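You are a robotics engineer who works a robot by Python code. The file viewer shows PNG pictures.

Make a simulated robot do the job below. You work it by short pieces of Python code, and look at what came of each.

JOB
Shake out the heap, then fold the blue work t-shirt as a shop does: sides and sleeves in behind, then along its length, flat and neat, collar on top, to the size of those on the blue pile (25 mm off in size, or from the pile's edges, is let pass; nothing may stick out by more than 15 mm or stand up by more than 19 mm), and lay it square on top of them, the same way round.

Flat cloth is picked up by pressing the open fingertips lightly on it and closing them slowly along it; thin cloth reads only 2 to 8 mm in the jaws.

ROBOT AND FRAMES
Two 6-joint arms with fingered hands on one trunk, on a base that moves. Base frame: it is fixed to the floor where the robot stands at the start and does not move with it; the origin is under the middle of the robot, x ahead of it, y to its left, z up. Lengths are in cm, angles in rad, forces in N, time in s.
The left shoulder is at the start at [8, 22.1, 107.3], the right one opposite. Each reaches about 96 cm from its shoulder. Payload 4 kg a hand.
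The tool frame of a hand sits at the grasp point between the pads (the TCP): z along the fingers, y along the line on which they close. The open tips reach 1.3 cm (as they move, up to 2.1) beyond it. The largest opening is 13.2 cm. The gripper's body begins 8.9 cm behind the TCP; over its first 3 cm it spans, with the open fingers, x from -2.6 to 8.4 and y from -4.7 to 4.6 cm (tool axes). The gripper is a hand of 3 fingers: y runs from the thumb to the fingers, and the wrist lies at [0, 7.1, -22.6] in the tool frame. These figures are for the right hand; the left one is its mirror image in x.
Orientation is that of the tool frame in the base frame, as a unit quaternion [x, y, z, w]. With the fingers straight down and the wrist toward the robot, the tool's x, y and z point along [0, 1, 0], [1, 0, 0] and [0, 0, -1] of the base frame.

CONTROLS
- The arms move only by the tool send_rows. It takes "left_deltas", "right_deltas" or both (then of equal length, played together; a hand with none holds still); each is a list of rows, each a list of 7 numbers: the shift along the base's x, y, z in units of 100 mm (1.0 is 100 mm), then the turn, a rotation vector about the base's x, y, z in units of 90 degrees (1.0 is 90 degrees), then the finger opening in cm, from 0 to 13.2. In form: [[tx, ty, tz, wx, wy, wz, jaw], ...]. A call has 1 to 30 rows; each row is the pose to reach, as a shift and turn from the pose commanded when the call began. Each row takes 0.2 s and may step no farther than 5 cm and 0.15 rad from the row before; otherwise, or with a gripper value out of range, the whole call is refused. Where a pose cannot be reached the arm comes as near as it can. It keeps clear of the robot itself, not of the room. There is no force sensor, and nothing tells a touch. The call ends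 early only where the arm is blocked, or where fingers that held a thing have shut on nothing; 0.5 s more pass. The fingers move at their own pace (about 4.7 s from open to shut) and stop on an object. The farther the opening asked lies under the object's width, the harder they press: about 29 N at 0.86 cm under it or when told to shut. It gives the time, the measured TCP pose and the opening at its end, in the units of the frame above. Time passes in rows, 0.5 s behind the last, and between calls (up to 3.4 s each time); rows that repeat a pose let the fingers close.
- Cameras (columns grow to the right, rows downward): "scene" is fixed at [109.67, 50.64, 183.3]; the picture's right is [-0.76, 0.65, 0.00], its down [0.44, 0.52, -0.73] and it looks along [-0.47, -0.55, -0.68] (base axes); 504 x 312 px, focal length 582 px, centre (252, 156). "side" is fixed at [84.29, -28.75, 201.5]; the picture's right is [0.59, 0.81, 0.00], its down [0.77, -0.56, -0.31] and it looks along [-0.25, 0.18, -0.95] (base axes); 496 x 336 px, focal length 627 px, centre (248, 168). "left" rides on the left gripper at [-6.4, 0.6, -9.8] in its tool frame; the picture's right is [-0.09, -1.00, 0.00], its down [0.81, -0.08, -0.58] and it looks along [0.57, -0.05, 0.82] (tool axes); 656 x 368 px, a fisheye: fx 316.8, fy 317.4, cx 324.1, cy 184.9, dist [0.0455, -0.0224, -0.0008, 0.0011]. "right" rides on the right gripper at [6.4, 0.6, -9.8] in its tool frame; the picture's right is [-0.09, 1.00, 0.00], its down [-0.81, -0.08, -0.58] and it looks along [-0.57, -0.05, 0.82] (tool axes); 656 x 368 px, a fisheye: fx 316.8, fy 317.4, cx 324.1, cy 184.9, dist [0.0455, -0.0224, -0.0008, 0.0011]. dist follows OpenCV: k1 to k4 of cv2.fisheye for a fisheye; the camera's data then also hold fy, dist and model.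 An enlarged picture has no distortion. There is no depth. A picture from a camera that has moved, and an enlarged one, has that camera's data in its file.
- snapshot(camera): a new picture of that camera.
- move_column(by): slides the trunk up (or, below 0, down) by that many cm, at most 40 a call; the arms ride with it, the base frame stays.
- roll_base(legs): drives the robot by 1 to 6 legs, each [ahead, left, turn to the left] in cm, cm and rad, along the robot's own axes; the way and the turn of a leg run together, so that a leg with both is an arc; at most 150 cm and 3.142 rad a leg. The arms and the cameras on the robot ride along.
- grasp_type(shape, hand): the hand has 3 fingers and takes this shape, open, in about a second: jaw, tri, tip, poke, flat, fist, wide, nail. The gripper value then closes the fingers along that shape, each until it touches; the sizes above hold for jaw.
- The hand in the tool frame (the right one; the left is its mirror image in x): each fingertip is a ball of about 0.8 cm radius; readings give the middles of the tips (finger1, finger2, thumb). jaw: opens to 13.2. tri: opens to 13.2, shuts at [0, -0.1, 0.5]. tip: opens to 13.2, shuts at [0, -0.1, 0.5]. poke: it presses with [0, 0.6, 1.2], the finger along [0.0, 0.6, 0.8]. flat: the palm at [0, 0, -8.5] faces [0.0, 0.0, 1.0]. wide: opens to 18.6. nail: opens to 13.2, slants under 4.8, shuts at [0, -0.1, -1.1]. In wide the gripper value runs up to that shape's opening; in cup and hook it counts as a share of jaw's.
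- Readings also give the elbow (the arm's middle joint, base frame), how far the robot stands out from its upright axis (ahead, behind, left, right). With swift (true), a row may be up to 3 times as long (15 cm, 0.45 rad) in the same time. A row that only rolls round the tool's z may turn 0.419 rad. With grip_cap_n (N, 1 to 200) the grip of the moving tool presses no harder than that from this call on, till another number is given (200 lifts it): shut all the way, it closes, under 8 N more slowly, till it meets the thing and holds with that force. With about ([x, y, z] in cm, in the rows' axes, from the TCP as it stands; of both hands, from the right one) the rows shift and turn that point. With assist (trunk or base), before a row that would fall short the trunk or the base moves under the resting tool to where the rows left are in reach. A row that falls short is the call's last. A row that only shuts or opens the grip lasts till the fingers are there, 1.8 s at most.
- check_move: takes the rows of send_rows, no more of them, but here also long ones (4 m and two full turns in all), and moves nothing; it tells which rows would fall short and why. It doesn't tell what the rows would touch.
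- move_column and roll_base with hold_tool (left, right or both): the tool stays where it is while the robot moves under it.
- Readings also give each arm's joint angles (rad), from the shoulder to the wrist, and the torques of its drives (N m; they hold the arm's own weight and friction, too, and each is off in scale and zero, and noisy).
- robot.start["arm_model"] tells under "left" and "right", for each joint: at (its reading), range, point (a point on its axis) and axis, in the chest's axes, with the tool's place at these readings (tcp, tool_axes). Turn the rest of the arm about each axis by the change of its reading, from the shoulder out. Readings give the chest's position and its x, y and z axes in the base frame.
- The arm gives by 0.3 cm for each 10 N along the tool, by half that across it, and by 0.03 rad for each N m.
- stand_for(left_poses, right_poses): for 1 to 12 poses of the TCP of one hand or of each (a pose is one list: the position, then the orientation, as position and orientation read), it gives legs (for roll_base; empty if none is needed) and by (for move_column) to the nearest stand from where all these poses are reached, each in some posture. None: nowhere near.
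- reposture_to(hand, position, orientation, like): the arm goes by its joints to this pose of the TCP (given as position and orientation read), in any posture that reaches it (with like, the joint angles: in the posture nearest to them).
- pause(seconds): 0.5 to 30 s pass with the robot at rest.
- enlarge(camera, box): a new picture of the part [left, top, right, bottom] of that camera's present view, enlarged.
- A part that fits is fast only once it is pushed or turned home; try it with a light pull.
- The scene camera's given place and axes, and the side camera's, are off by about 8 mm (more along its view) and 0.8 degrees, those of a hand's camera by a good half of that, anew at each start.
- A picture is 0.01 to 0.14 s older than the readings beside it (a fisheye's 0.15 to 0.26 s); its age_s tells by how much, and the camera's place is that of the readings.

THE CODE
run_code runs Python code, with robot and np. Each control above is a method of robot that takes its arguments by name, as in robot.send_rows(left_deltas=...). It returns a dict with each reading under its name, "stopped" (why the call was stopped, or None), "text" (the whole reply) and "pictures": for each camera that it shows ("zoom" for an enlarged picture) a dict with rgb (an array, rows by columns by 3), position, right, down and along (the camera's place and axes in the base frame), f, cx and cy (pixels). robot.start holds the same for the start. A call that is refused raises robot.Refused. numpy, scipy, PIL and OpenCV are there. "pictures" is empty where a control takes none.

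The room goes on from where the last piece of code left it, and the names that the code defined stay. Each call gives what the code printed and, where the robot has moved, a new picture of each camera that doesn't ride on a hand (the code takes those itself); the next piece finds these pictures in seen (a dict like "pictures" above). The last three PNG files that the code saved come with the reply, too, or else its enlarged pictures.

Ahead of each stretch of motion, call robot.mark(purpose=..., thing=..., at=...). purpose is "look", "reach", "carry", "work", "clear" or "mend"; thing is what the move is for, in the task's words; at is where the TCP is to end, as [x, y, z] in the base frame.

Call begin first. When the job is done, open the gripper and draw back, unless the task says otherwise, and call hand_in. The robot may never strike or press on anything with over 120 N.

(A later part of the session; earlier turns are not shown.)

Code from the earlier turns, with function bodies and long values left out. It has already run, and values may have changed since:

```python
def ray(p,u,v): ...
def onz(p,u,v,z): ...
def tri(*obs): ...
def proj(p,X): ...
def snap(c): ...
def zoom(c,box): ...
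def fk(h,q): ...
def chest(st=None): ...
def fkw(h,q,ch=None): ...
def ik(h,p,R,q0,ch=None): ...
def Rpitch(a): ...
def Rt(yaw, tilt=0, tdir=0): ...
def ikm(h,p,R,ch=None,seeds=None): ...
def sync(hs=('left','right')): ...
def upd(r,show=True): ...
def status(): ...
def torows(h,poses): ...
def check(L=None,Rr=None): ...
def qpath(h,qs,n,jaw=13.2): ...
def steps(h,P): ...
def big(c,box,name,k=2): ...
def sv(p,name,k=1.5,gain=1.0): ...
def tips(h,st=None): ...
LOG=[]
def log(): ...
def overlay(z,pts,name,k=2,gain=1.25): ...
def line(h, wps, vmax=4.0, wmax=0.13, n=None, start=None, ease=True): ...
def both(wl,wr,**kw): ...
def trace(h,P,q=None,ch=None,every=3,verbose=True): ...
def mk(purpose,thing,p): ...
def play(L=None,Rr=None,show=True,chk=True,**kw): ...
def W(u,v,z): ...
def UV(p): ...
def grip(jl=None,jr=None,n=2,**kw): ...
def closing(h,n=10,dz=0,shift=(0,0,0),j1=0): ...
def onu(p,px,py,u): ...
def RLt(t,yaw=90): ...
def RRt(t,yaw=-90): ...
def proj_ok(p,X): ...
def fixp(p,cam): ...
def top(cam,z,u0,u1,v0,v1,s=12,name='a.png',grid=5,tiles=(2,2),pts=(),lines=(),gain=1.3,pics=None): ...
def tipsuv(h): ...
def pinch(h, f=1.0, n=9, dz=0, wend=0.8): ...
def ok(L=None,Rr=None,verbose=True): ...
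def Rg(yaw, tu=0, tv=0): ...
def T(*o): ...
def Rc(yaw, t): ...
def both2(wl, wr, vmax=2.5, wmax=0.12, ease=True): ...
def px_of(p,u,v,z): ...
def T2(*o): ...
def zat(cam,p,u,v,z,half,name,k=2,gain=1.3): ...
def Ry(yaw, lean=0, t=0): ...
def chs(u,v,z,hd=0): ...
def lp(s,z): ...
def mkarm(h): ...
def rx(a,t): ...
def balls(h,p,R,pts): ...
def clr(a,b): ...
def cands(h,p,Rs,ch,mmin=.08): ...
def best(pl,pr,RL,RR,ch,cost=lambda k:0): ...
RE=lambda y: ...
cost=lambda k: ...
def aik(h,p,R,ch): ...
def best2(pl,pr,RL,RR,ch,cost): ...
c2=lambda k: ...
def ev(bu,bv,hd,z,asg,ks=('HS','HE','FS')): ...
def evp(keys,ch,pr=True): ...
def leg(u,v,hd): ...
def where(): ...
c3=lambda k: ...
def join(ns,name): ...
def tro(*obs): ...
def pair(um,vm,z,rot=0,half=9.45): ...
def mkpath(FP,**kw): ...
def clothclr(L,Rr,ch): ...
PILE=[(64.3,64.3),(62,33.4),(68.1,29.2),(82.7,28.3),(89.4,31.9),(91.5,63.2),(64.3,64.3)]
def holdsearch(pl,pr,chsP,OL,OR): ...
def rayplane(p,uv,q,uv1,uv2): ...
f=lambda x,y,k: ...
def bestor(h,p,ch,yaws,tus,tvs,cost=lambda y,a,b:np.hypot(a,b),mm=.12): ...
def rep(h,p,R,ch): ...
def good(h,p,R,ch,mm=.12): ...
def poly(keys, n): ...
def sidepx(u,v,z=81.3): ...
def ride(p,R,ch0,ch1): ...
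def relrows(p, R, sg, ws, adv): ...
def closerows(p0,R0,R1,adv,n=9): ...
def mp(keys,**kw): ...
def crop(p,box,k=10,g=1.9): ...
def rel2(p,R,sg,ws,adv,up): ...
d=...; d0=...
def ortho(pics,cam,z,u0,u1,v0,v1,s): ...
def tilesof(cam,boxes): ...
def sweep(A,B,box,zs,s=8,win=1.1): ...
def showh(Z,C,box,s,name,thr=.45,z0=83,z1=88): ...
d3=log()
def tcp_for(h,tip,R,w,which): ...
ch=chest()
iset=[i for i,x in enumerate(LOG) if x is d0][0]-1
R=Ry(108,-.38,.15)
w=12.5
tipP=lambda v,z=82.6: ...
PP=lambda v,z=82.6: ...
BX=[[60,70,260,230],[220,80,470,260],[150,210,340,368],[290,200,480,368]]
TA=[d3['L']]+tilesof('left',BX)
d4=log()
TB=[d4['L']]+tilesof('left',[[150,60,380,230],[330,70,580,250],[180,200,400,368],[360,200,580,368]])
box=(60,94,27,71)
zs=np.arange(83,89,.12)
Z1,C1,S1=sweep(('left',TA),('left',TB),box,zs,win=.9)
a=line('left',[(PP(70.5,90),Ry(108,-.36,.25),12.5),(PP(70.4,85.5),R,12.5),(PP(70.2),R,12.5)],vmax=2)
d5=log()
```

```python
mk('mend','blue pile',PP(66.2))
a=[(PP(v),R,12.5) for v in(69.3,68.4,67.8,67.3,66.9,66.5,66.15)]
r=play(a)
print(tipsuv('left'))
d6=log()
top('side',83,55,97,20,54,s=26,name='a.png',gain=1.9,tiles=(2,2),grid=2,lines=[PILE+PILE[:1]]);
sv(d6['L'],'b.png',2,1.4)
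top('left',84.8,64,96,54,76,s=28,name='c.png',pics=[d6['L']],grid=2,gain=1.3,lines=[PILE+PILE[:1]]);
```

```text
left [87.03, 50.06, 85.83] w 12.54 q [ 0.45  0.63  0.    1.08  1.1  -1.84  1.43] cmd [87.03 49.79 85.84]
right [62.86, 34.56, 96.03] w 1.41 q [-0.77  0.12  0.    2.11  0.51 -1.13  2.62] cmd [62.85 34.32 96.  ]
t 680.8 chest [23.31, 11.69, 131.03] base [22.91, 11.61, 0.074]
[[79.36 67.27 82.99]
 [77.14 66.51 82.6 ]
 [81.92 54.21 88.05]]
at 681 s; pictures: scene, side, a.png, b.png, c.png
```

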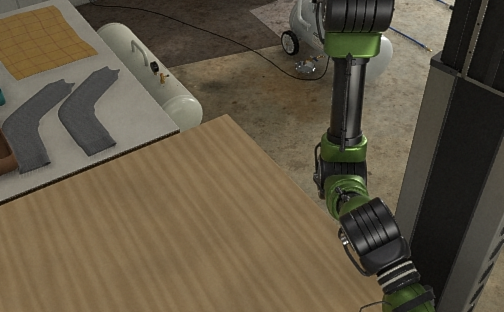

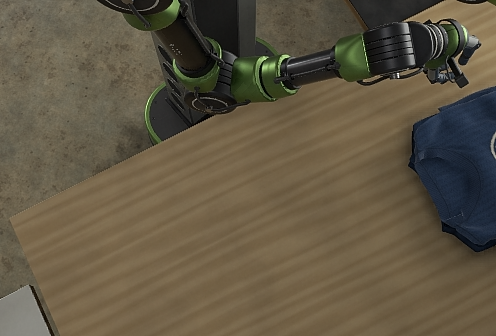

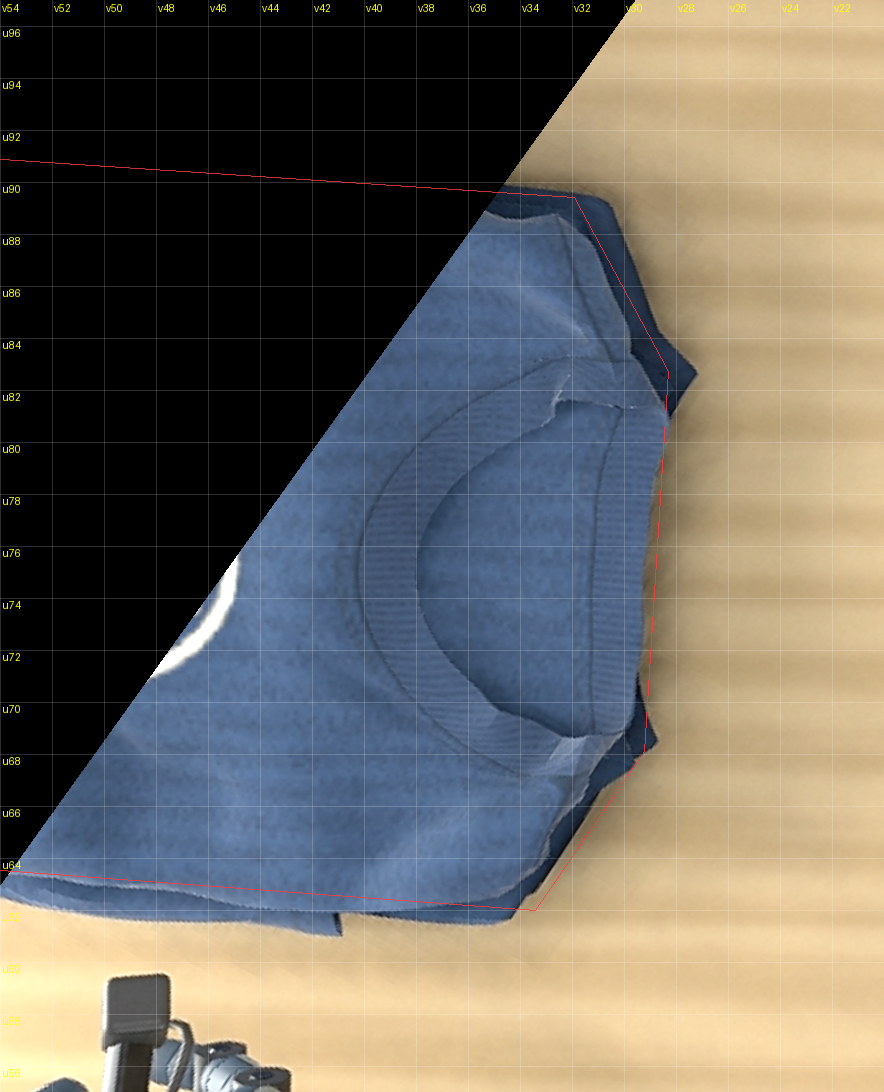

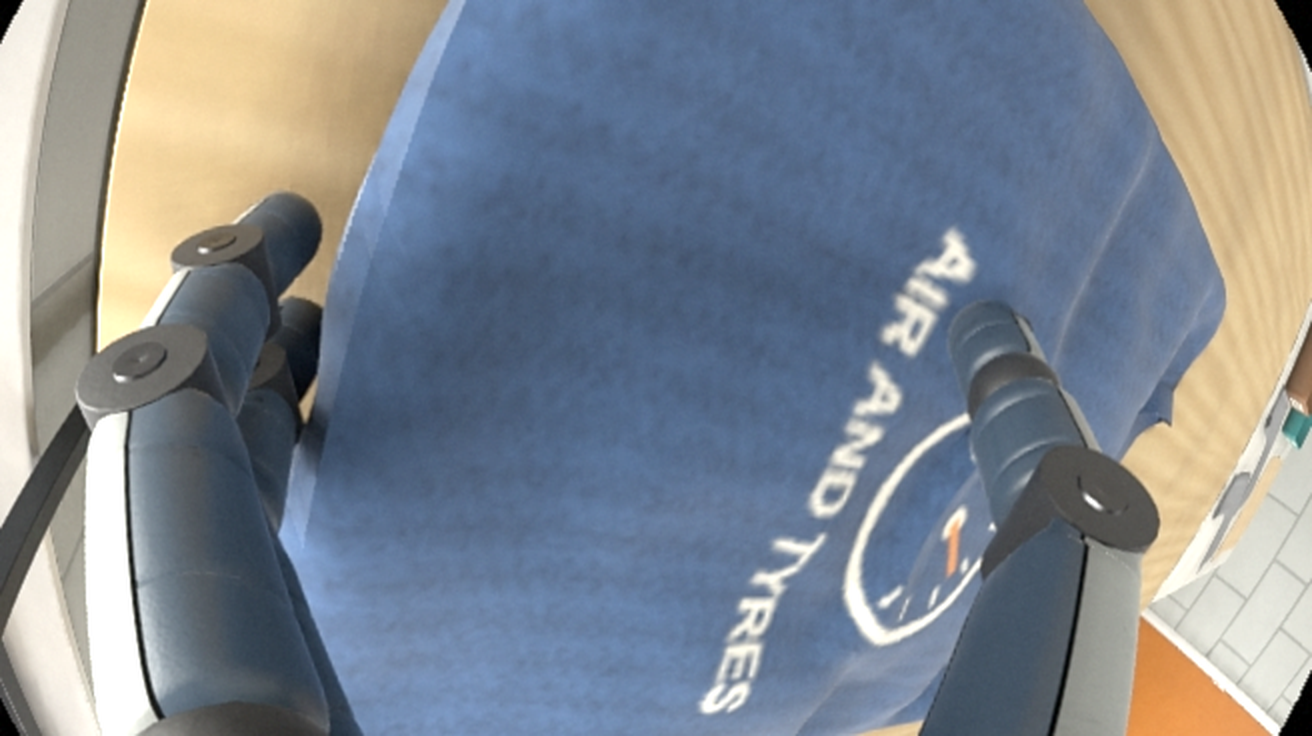

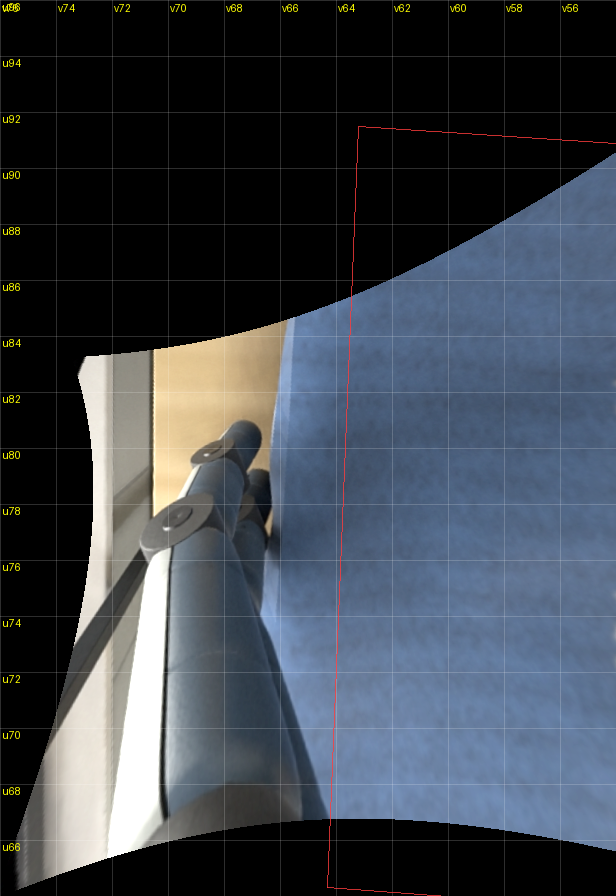

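```python
mk('clear','blue pile',PP(69.5,85))
a=[(PP(v,z),R,12.5) for v,z in((67,82.6),(68.2,83),(69.2,84),(69.6,85))]
r=play(a)
d7=log()
sv(d7['L'],'b.png',2,1.4)
top('left',84.8,64,96,54,76,s=28,name='c.png',pics=[d7['L']],grid=2,gain=1.3,lines=[PILE+PILE[:1]]);
top('right',85,56,70,28,74,s=24,name='a.png',pics=[d7['R']],grid=2,gain=1.3,lines=[PILE+PILE[:1]]);
```

```text
left [87.75, 53.42, 88.2] w 12.57 q [ 0.5   0.72  0.    1.    1.11 -1.88  1.41] cmd [87.73 53.18 88.24]
right [62.86, 34.54, 96.04] w 1.41 q [-0.77  0.12  0.    2.11  0.51 -1.13  2.62] cmd [62.85 34.32 96.  ]
t 682.7 chest [23.32, 11.67, 131.03] base [22.91, 11.6, 0.074]
at 683 s; pictures: scene, side, b.png, c.png, a.png
```

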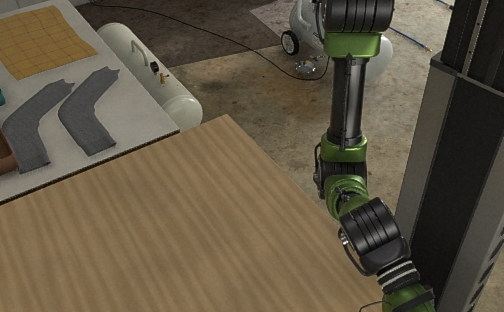

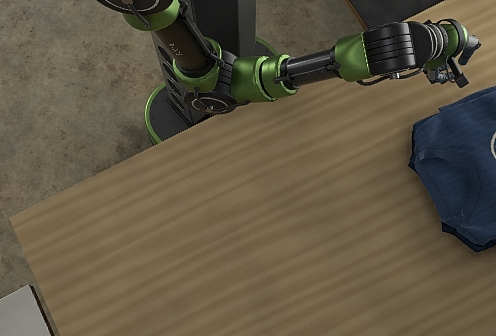

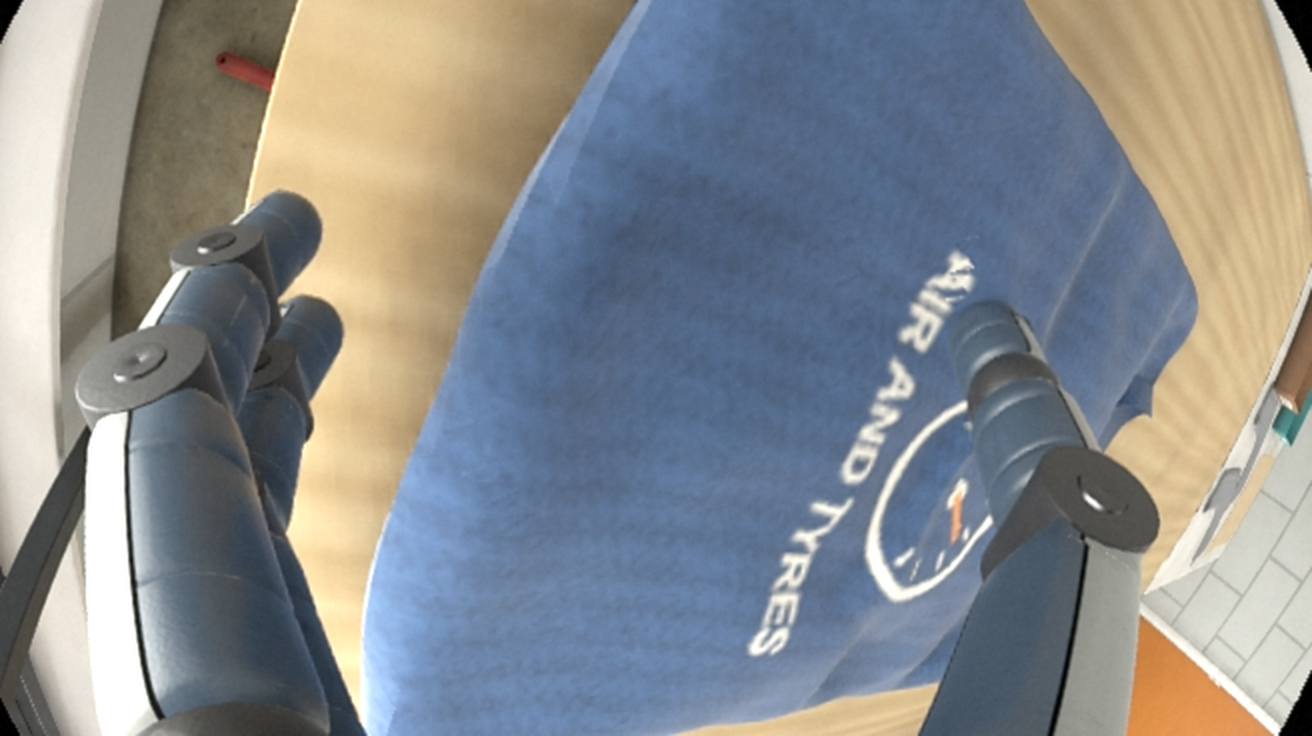

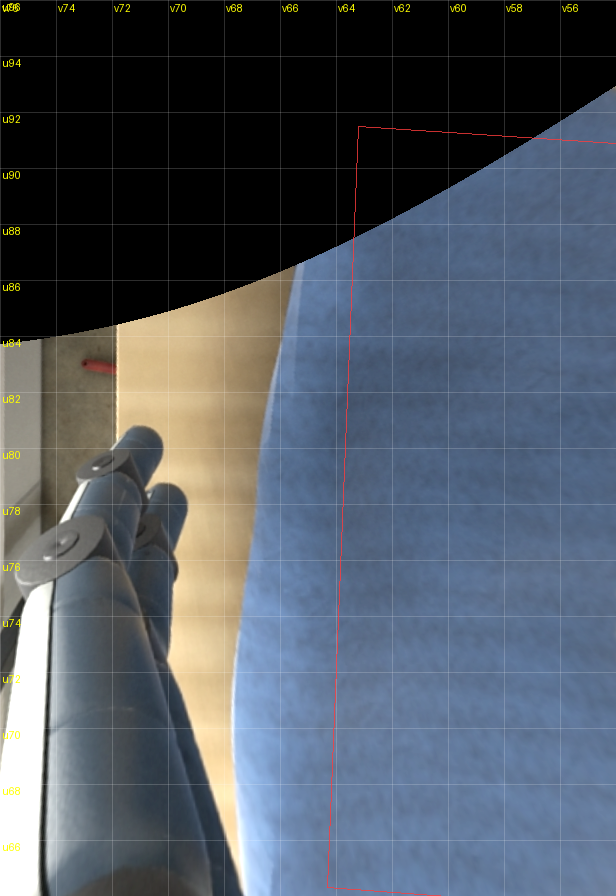

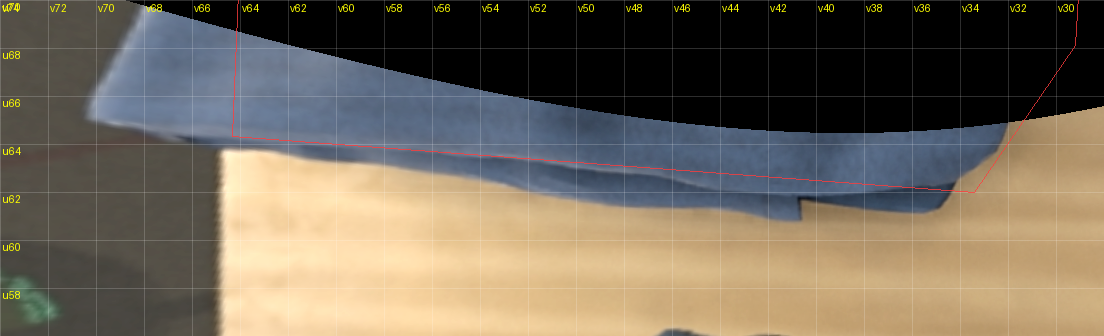

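```python
T7=[d7['L']]+tilesof('left',[[220,0,450,170],[170,120,400,300],[160,230,400,368],[330,60,600,368]])
mk('look','folded blue t-shirt',W(83,62,97))
a=line('left',[(W(82.5,63,96),Ry(102,-.25,.35),12.5)],vmax=2.5)
r=play(a);d8=log()
T8=[d8['L']]+tilesof('left',[[190,0,450,200],[380,40,620,260],[170,170,420,368],[380,180,600,368]])
a=line('left',[(W(83,55,99),Ry(97,-.2,.45),12.5)],vmax=2.5)
r=play(a);d9=log()
T9=[d9['L']]+tilesof('left',[[130,10,380,210],[320,40,580,250],[130,180,380,368],[330,190,560,368]])
box=(60,94,26,70);zs=np.arange(83,89,.12)
Z1,C1,S1=sweep(('left',T8),('left',T9),box,zs,win=.9)
showh(Z1,C1,box,8,'a.png',.35)
Z2,C2,S2=sweep(('left',T7),('left',T8),box,zs,win=.9)
showh(Z2,C2,box,8,'c.png',.35)
sv(d9['L'],'b.png',2,1.3)
```

```text
left [89.83, 52.27, 95.99] w 12.57 q [ 0.45  0.7   0.    1.29  1.08 -1.92  1.44] cmd [89.82 52.04 96.  ]
right [62.87, 34.56, 96.03] w 1.41 q [-0.77  0.12  0.    2.11  0.5  -1.13  2.62] cmd [62.85 34.32 96.  ]
t 684.2 chest [23.32, 11.66, 131.03] base [22.91, 11.61, 0.074]
left [89.27, 44.24, 98.98] w 12.57 q [ 0.33  0.59  0.    1.57  1.08 -1.91  1.52] cmd [89.3  44.04 99.  ]
right [62.87, 34.56, 96.03] w 1.41 q [-0.77  0.12  0.    2.11  0.5  -1.13  2.62] cmd [62.85 34.32 96.  ]
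t 685.7 chest [23.31, 11.63, 131.03] base [22.91, 11.61, 0.074]
at 686 s; pictures: scene, side, a.png, c.png, b.png
```

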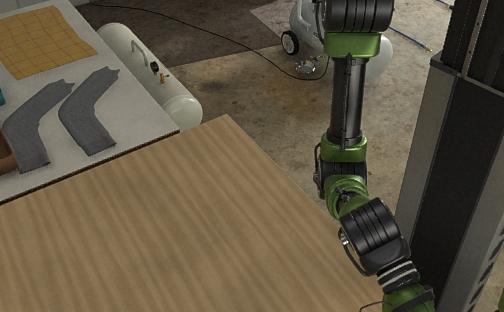

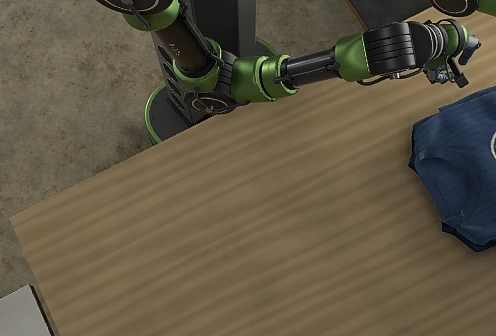

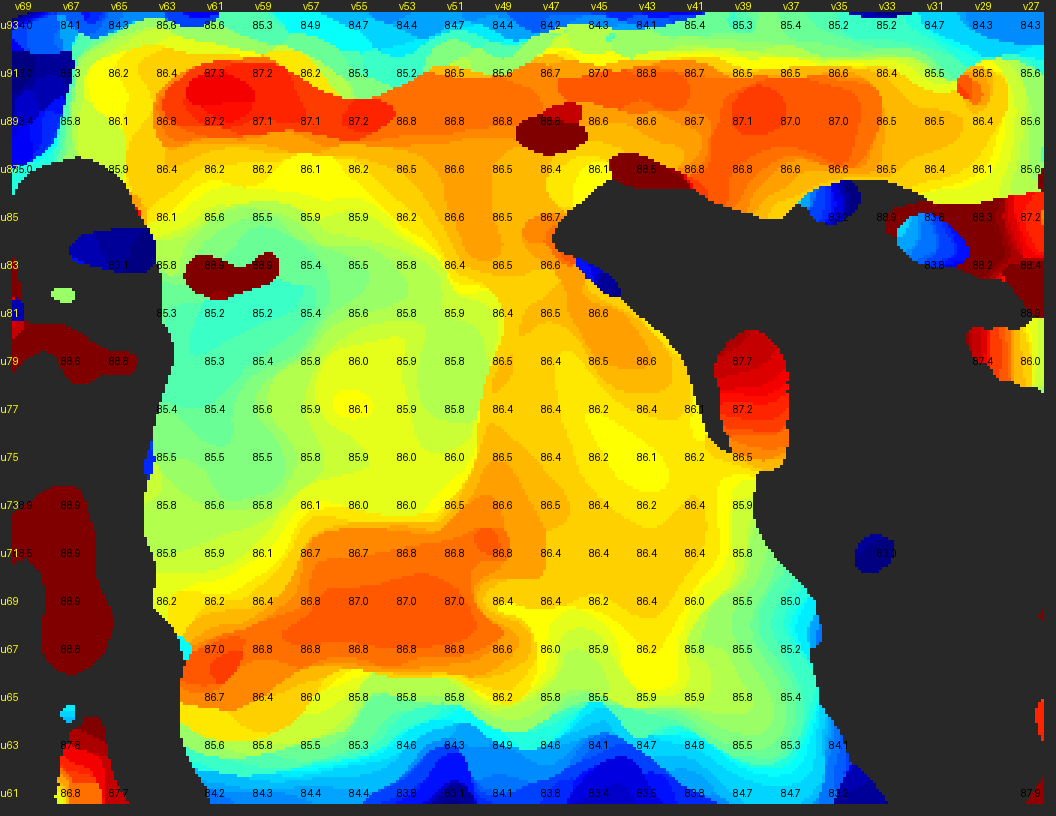

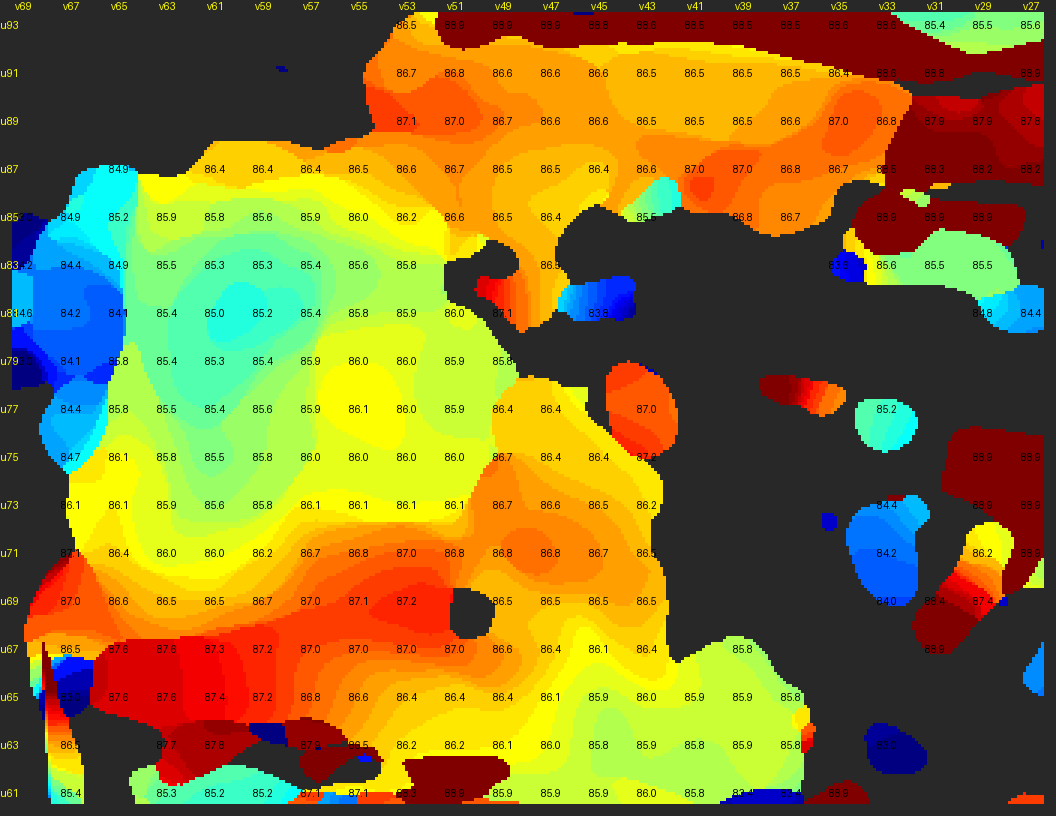

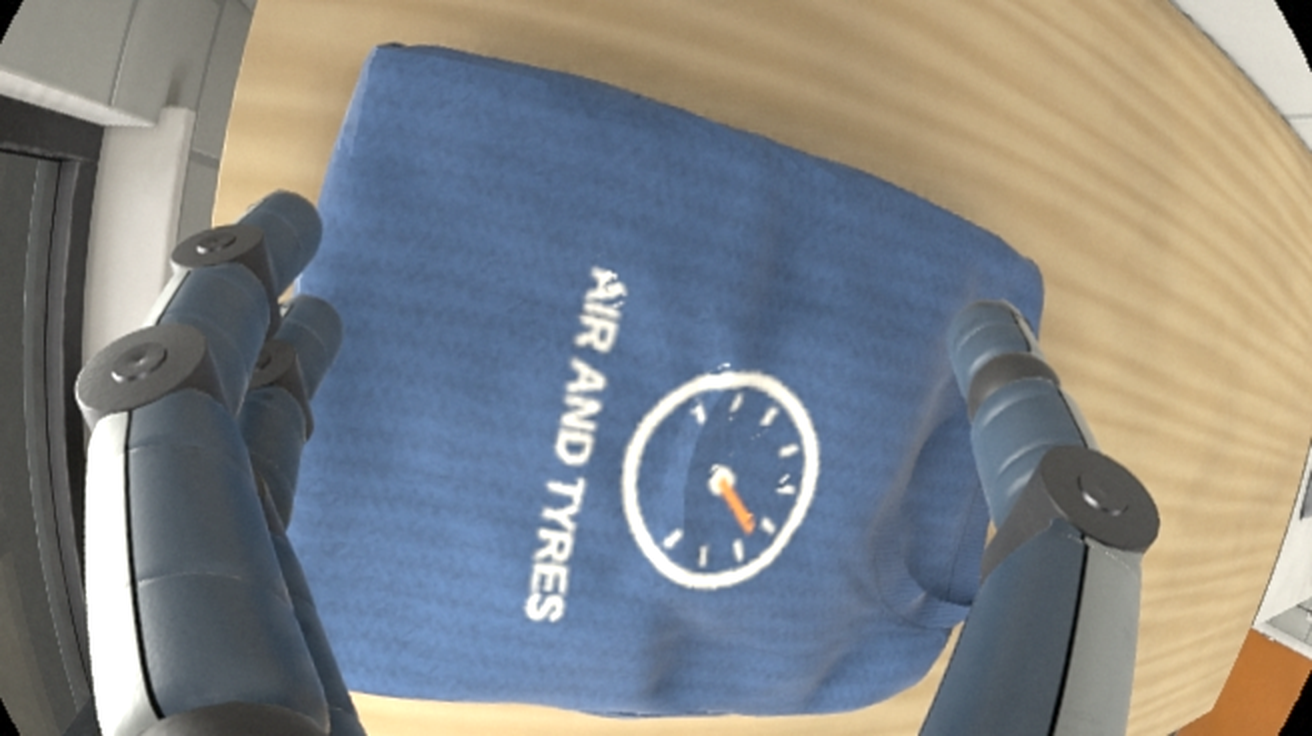

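```python
status()
import inspect
from PIL import Image
for c in ('scene','left','right'):
    r=robot.snapshot(camera=c)
    p=r['pictures'][c]
    Image.fromarray(p['rgb']).resize((p['rgb'].shape[1]*2,p['rgb'].shape[0]*2),Image.LANCZOS).save(f'{c}.png')
```

```text
left [89.27, 44.24, 98.98] w 12.57 q [ 0.33  0.59  0.    1.57  1.08 -1.91  1.52] cmd [89.3  44.04 99.  ]
right [62.87, 34.56, 96.03] w 1.41 q [-0.77  0.12  0.    2.11  0.5  -1.13  2.62] cmd [62.85 34.32 96.  ]
t 685.7 chest [23.31, 11.63, 131.03] base [22.91, 11.61, 0.074]
at 686 s; pictures: scene.png, left.png, right.png
```

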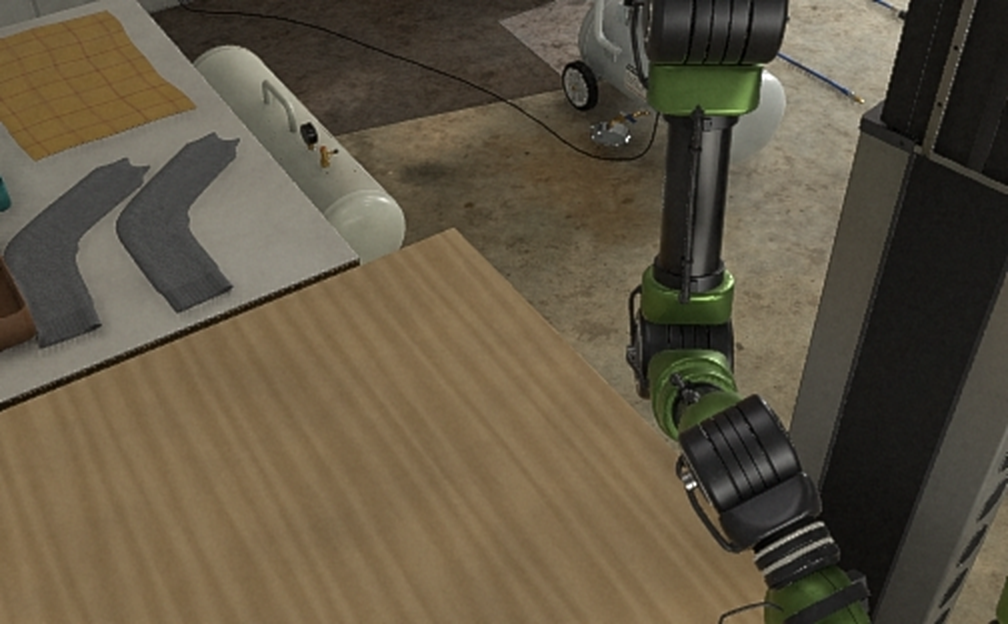

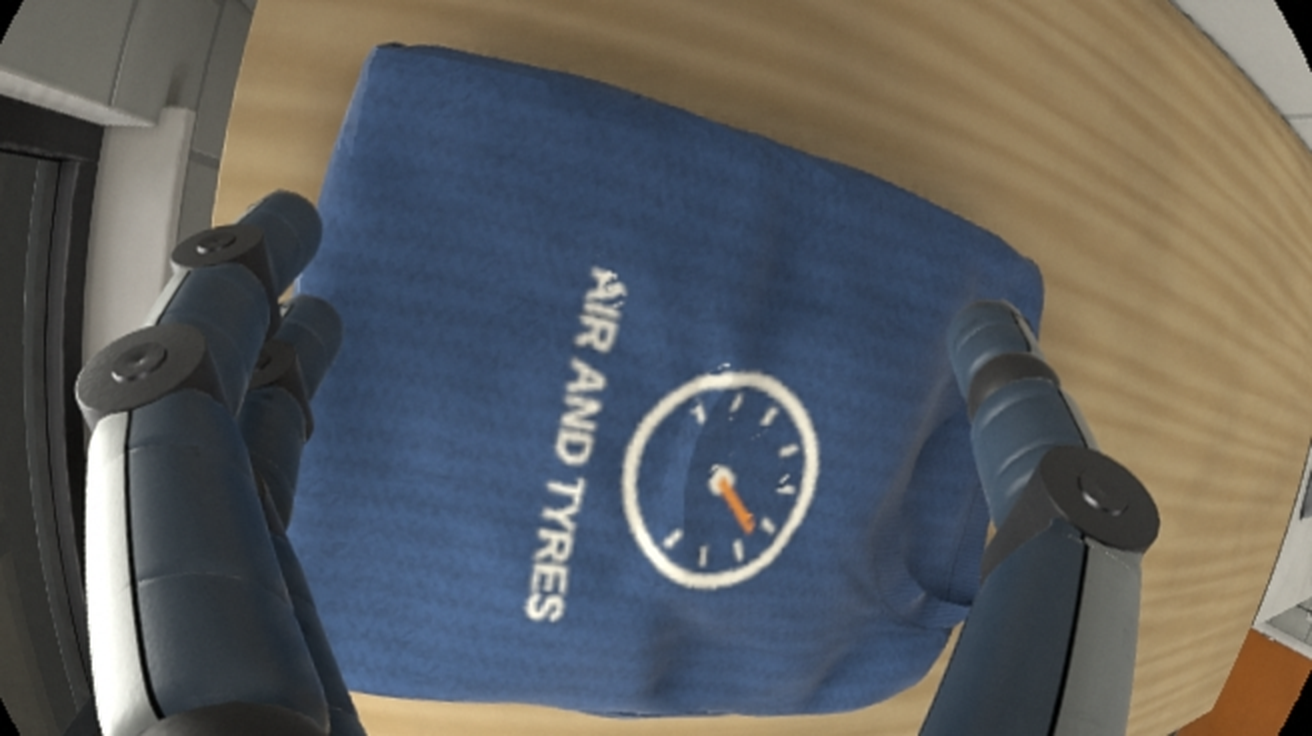

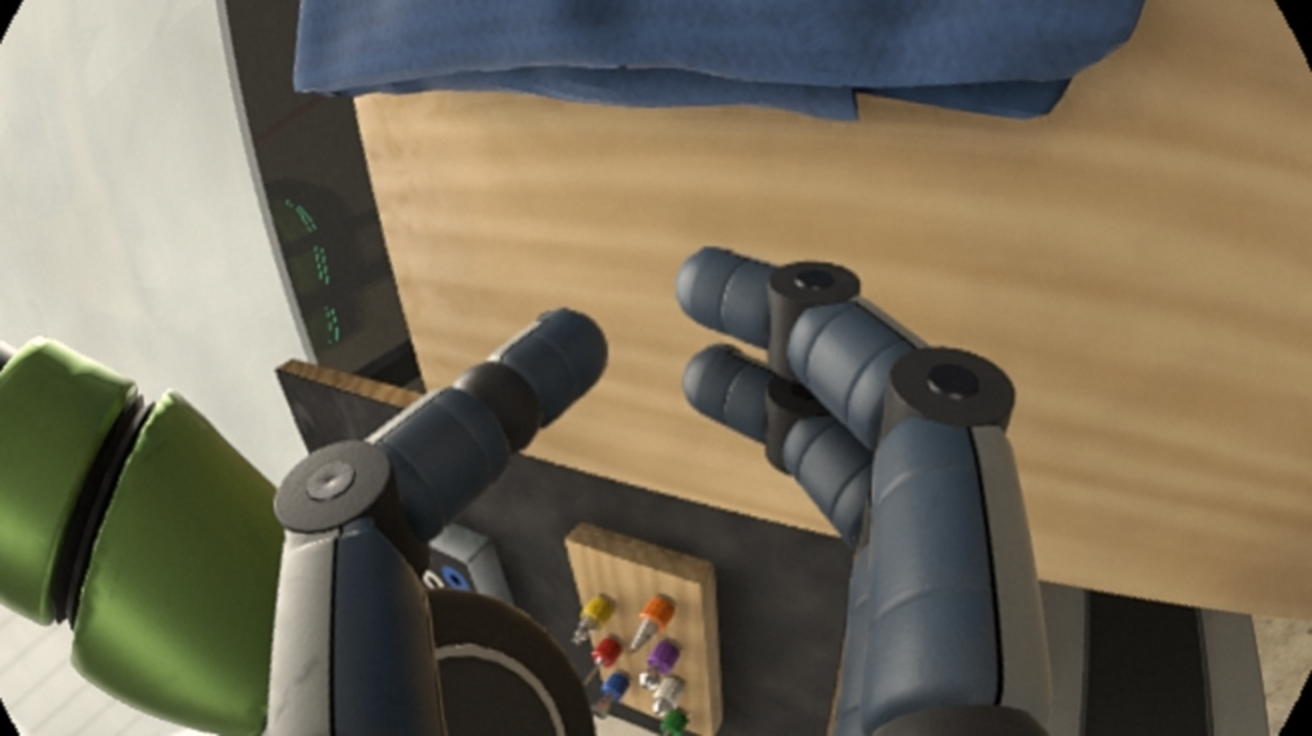

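```python
r=robot.snapshot(camera='side'); p=r['pictures']['side']
Image.fromarray(p['rgb']).resize((p['rgb'].shape[1]*2,p['rgb'].shape[0]*2),Image.LANCZOS).save('side.png')
print(PILE)
try:
    top('left',86.0,55,100,22,75,s=16,name='a.png',lines=[PILE],tiles=(3,2))
except Exception as e:
    import traceback; traceback.print_exc()
try:
    top('right',85.0,52,75,22,75,s=16,name='b.png',lines=[PILE],tiles=(3,2))
except Exception as e:
    import traceback; traceback.print_exc()
```

```text
[(64.3, 64.3), (62, 33.4), (68.1, 29.2), (82.7, 28.3), (89.4, 31.9), (91.5, 63.2), (64.3, 64.3)]
at 686 s; pictures: side.png, a.png, b.png
```

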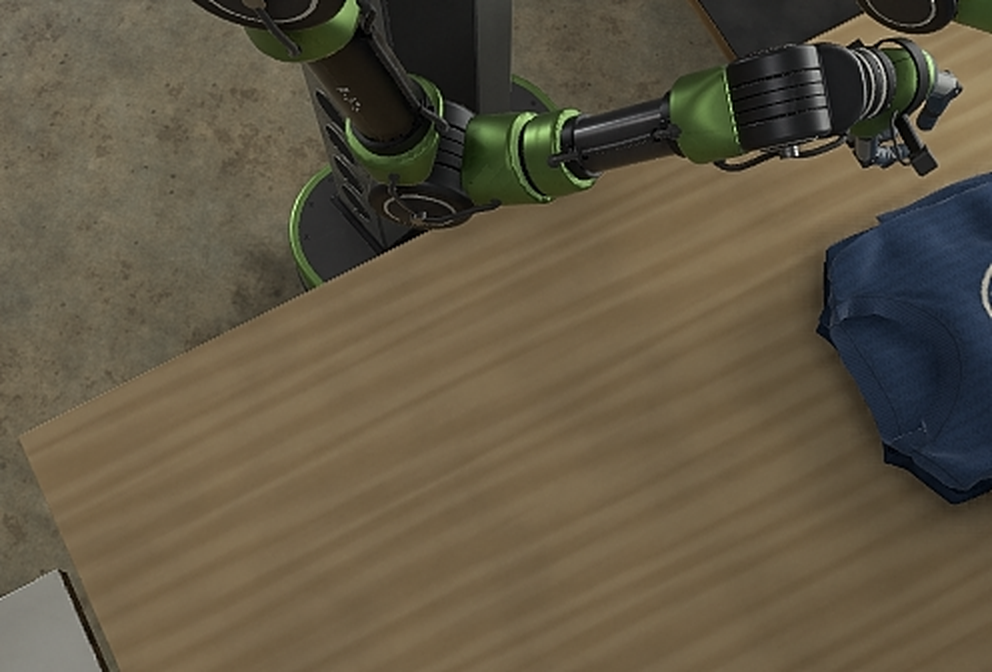

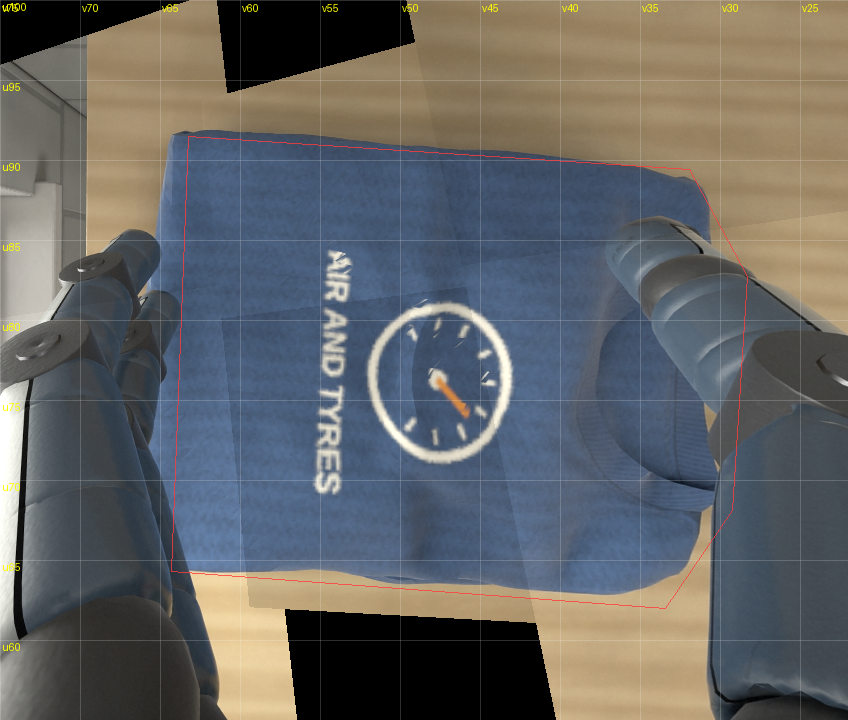

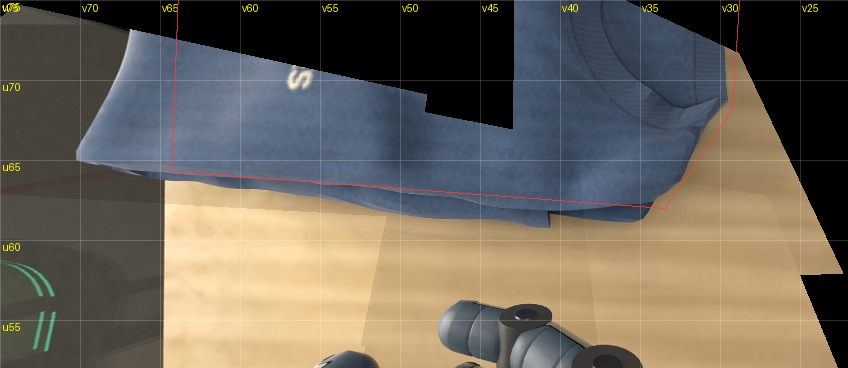

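```python
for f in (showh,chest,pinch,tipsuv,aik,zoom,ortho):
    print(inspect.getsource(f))
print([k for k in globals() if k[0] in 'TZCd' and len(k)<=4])
print(len(T9),[t['rgb'].shape for t in T9])
ch=chest()
for uv in [(90,58),(88,38),(82,41),(67,62),(66,55),(78,50)]:
    for t in (0,.15,.3,.45):
        print(uv,t,[rep('left',W(*uv,86.6),Ry(97,l,t),ch) for l in (0,-.1,-.2)])
```

```text
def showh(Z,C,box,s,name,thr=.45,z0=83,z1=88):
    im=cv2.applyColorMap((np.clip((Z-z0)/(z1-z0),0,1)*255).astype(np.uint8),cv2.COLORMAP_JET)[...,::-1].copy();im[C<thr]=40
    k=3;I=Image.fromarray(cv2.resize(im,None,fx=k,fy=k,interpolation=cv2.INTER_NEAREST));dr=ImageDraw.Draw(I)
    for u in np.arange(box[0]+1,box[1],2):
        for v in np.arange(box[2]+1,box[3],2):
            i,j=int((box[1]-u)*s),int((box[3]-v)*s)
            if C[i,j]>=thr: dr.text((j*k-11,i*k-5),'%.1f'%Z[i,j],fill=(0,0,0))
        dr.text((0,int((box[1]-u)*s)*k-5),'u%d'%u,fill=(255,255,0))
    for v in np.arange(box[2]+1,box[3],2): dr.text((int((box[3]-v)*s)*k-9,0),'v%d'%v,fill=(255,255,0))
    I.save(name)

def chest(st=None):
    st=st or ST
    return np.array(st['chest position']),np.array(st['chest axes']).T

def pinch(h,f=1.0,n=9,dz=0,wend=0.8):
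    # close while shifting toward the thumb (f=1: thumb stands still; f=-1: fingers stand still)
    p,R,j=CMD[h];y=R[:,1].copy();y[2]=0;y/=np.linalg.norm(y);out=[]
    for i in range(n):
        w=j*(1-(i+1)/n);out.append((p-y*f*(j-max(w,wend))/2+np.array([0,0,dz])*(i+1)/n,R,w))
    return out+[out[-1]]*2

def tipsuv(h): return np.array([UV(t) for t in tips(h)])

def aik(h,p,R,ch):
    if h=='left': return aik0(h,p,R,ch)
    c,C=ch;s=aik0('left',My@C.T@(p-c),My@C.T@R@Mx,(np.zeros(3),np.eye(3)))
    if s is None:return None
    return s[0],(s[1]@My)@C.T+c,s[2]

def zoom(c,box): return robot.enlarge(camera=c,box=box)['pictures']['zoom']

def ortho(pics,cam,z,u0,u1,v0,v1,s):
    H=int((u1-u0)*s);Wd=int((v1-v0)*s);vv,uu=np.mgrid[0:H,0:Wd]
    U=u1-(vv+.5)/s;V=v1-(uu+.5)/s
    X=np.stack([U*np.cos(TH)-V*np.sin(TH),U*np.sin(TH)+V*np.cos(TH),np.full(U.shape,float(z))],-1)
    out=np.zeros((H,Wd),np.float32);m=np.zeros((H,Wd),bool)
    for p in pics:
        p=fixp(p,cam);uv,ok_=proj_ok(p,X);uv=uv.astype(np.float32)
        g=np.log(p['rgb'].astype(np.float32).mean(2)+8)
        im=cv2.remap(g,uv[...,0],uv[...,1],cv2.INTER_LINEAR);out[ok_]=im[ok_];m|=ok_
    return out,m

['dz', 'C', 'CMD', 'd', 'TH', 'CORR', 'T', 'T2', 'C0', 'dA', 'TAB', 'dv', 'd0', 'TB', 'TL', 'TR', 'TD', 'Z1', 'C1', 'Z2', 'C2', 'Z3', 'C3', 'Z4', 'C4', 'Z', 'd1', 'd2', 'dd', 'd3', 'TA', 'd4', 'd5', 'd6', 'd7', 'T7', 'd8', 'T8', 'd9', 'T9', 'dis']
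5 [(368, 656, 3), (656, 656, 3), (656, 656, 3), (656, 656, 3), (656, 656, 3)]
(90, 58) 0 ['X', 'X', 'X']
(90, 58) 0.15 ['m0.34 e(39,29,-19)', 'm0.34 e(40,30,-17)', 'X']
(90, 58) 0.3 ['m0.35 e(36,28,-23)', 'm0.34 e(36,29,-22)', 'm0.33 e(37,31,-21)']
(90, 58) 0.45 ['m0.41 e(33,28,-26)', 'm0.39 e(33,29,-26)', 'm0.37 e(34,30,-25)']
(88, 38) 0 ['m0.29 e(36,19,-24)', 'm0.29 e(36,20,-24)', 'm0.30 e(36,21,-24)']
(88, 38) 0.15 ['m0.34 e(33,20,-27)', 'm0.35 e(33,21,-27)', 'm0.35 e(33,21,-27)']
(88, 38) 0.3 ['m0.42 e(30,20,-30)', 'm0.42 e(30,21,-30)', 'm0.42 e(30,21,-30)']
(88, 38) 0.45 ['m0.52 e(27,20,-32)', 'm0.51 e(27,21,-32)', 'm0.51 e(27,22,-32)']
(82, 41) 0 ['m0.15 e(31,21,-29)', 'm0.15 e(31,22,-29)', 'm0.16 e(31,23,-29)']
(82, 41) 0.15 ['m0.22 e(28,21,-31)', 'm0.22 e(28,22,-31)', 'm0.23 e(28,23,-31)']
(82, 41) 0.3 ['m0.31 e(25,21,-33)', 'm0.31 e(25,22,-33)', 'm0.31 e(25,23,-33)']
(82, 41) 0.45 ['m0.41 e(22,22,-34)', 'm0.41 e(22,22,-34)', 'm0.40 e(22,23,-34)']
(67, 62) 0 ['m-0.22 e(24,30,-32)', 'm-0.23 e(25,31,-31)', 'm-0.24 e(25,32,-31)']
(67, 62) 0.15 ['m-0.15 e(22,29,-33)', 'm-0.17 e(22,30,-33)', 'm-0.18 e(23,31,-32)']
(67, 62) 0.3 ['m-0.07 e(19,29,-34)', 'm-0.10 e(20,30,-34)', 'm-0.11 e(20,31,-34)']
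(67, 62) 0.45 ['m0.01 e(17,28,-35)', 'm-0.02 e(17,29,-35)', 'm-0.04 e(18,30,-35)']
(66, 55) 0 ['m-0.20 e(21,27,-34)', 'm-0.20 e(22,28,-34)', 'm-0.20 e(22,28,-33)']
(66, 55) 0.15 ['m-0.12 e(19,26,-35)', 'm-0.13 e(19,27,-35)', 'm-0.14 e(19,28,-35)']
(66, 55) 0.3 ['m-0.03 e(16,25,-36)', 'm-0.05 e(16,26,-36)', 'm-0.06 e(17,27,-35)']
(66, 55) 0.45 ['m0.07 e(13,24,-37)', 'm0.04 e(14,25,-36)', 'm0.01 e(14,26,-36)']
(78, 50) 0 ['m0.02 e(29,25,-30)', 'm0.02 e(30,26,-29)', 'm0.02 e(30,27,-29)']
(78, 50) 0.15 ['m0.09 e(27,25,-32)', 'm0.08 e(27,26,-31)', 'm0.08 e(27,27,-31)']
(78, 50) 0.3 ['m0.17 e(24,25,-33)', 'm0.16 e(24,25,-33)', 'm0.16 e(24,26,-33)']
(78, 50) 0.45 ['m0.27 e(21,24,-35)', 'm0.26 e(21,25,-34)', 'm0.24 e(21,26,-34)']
at 686 s; pictures: none, as the robot has not moved
```

```python
box=(61,93,28,68);zs=np.arange(82.5,89,.1)
Z,C,S=sweep(('left',T8),('left',T9),box,zs,win=1.1)
showh(Z,C,box,8,'a.png',thr=.35,z0=84,z1=88)
for uv in [(65,65),(67,60),(66,53),(62,46),(69,30),(81,29),(75,30)]:
    print(uv,[(l,t,rep('right',W(*uv,86.6),Ry(-93,l,t),ch)) for l,t in ((0,0),(-.2,0),(-.35,0),(-.5,0),(-.2,.2),(-.35,.2),(-.5,.2))])
```

```text
(65, 65) [(0, 0, 'X'), (-0.2, 0, 'm0.52 e(28,3,-18)'), (-0.35, 0, 'm0.60 e(26,0,-22)'), (-0.5, 0, 'm0.75 e(25,-1,-25)'), (-0.2, 0.2, 'm0.41 e(25,3,-21)'), (-0.35, 0.2, 'm0.50 e(24,0,-25)'), (-0.5, 0.2, 'm0.66 e(23,-1,-27)')]
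(67, 60) [(0, 0, 'm0.44 e(29,3,-17)'), (-0.2, 0, 'm0.50 e(27,0,-23)'), (-0.35, 0, 'm0.58 e(26,-2,-26)'), (-0.5, 0, 'm0.72 e(24,-4,-28)'), (-0.2, 0.2, 'm0.45 e(24,0,-26)'), (-0.35, 0.2, 'm0.54 e(23,-3,-28)'), (-0.5, 0.2, 'm0.69 e(22,-5,-30)')]
(66, 53) [(0, 0, 'm0.39 e(26,-2,-26)'), (-0.2, 0, 'm0.45 e(24,-5,-29)'), (-0.35, 0, 'm0.54 e(22,-7,-31)'), (-0.5, 0, 'm0.66 e(21,-9,-32)'), (-0.2, 0.2, 'm0.45 e(21,-6,-31)'), (-0.35, 0.2, 'm0.53 e(20,-8,-32)'), (-0.5, 0.2, 'm0.66 e(19,-10,-33)')]
(62, 46) [(0, 0, 'm0.34 e(21,-7,-31)'), (-0.2, 0, 'm0.40 e(19,-10,-33)'), (-0.35, 0, 'm0.48 e(17,-13,-35)'), (-0.5, 0, 'm0.60 e(16,-15,-36)'), (-0.2, 0.2, 'm0.42 e(17,-11,-34)'), (-0.35, 0.2, 'm0.49 e(15,-13,-35)'), (-0.5, 0.2, 'm0.62 e(13,-15,-36)')]
(69, 30) [(0, 0, 'm0.44 e(19,-15,-35)'), (-0.2, 0, 'm0.57 e(17,-17,-36)'), (-0.35, 0, 'm0.67 e(15,-19,-36)'), (-0.5, 0, 'm0.68 e(13,-20,-37)'), (-0.2, 0.2, 'm0.60 e(14,-18,-36)'), (-0.35, 0.2, 'm0.58 e(12,-20,-37)'), (-0.5, 0.2, 'm0.59 e(10,-21,-37)')]
(81, 29) [(0, 0, 'm0.48 e(27,-15,-30)'), (-0.2, 0, 'm0.57 e(26,-17,-32)'), (-0.35, 0, 'm0.64 e(24,-18,-33)'), (-0.5, 0, 'm0.70 e(23,-19,-34)'), (-0.2, 0.2, 'm0.69 e(22,-17,-34)'), (-0.35, 0.2, 'm0.76 e(21,-18,-34)'), (-0.5, 0.2, 'm0.82 e(20,-19,-35)')]
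(75, 30) [(0, 0, 'm0.46 e(23,-15,-33)'), (-0.2, 0, 'm0.57 e(21,-17,-34)'), (-0.35, 0, 'm0.65 e(20,-18,-35)'), (-0.5, 0, 'm0.73 e(18,-19,-35)'), (-0.2, 0.2, 'm0.69 e(18,-17,-35)'), (-0.35, 0.2, 'm0.74 e(16,-18,-36)'), (-0.5, 0.2, 'm0.75 e(15,-19,-36)')]
at 686 s; pictures: a.png
```

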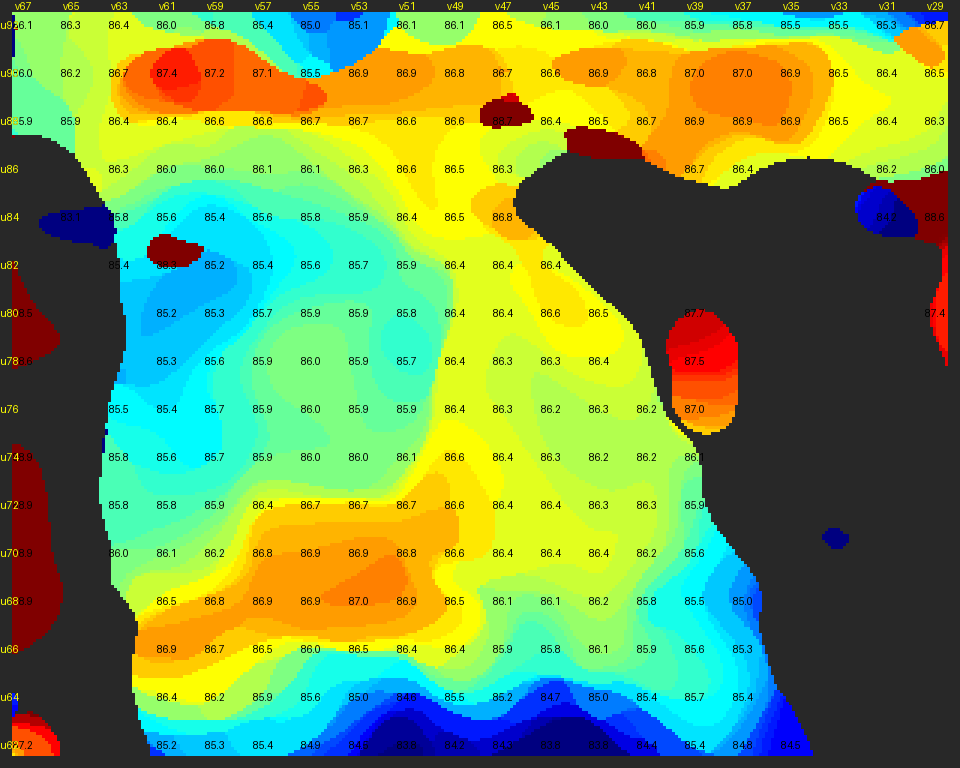

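```python
p=snap('right');print('cam',UV(np.array(p['position'])))
z1=zoom('right',[140,0,360,110]);z2=zoom('right',[340,0,560,110])
print(z1['rgb'].shape)
im=np.concatenate([z1['rgb'],z2['rgb']],1).astype(float)
Image.fromarray(np.clip(im*1.5,0,255).astype(np.uint8)).save('a.png')
top('right',84.0,57,70,28,70,s=30,name='b.png',lines=[PILE],tiles=(3,2),grid=1,gain=1.6)
zs_=zoom('side',[400,70,496,170]);sv(zs_,'c.png',k=1.5,gain=1.8)
```

```text
cam [ 63.2   36.59 104.98]
(656, 656, 3)
at 686 s; pictures: a.png, b.png, c.png
```

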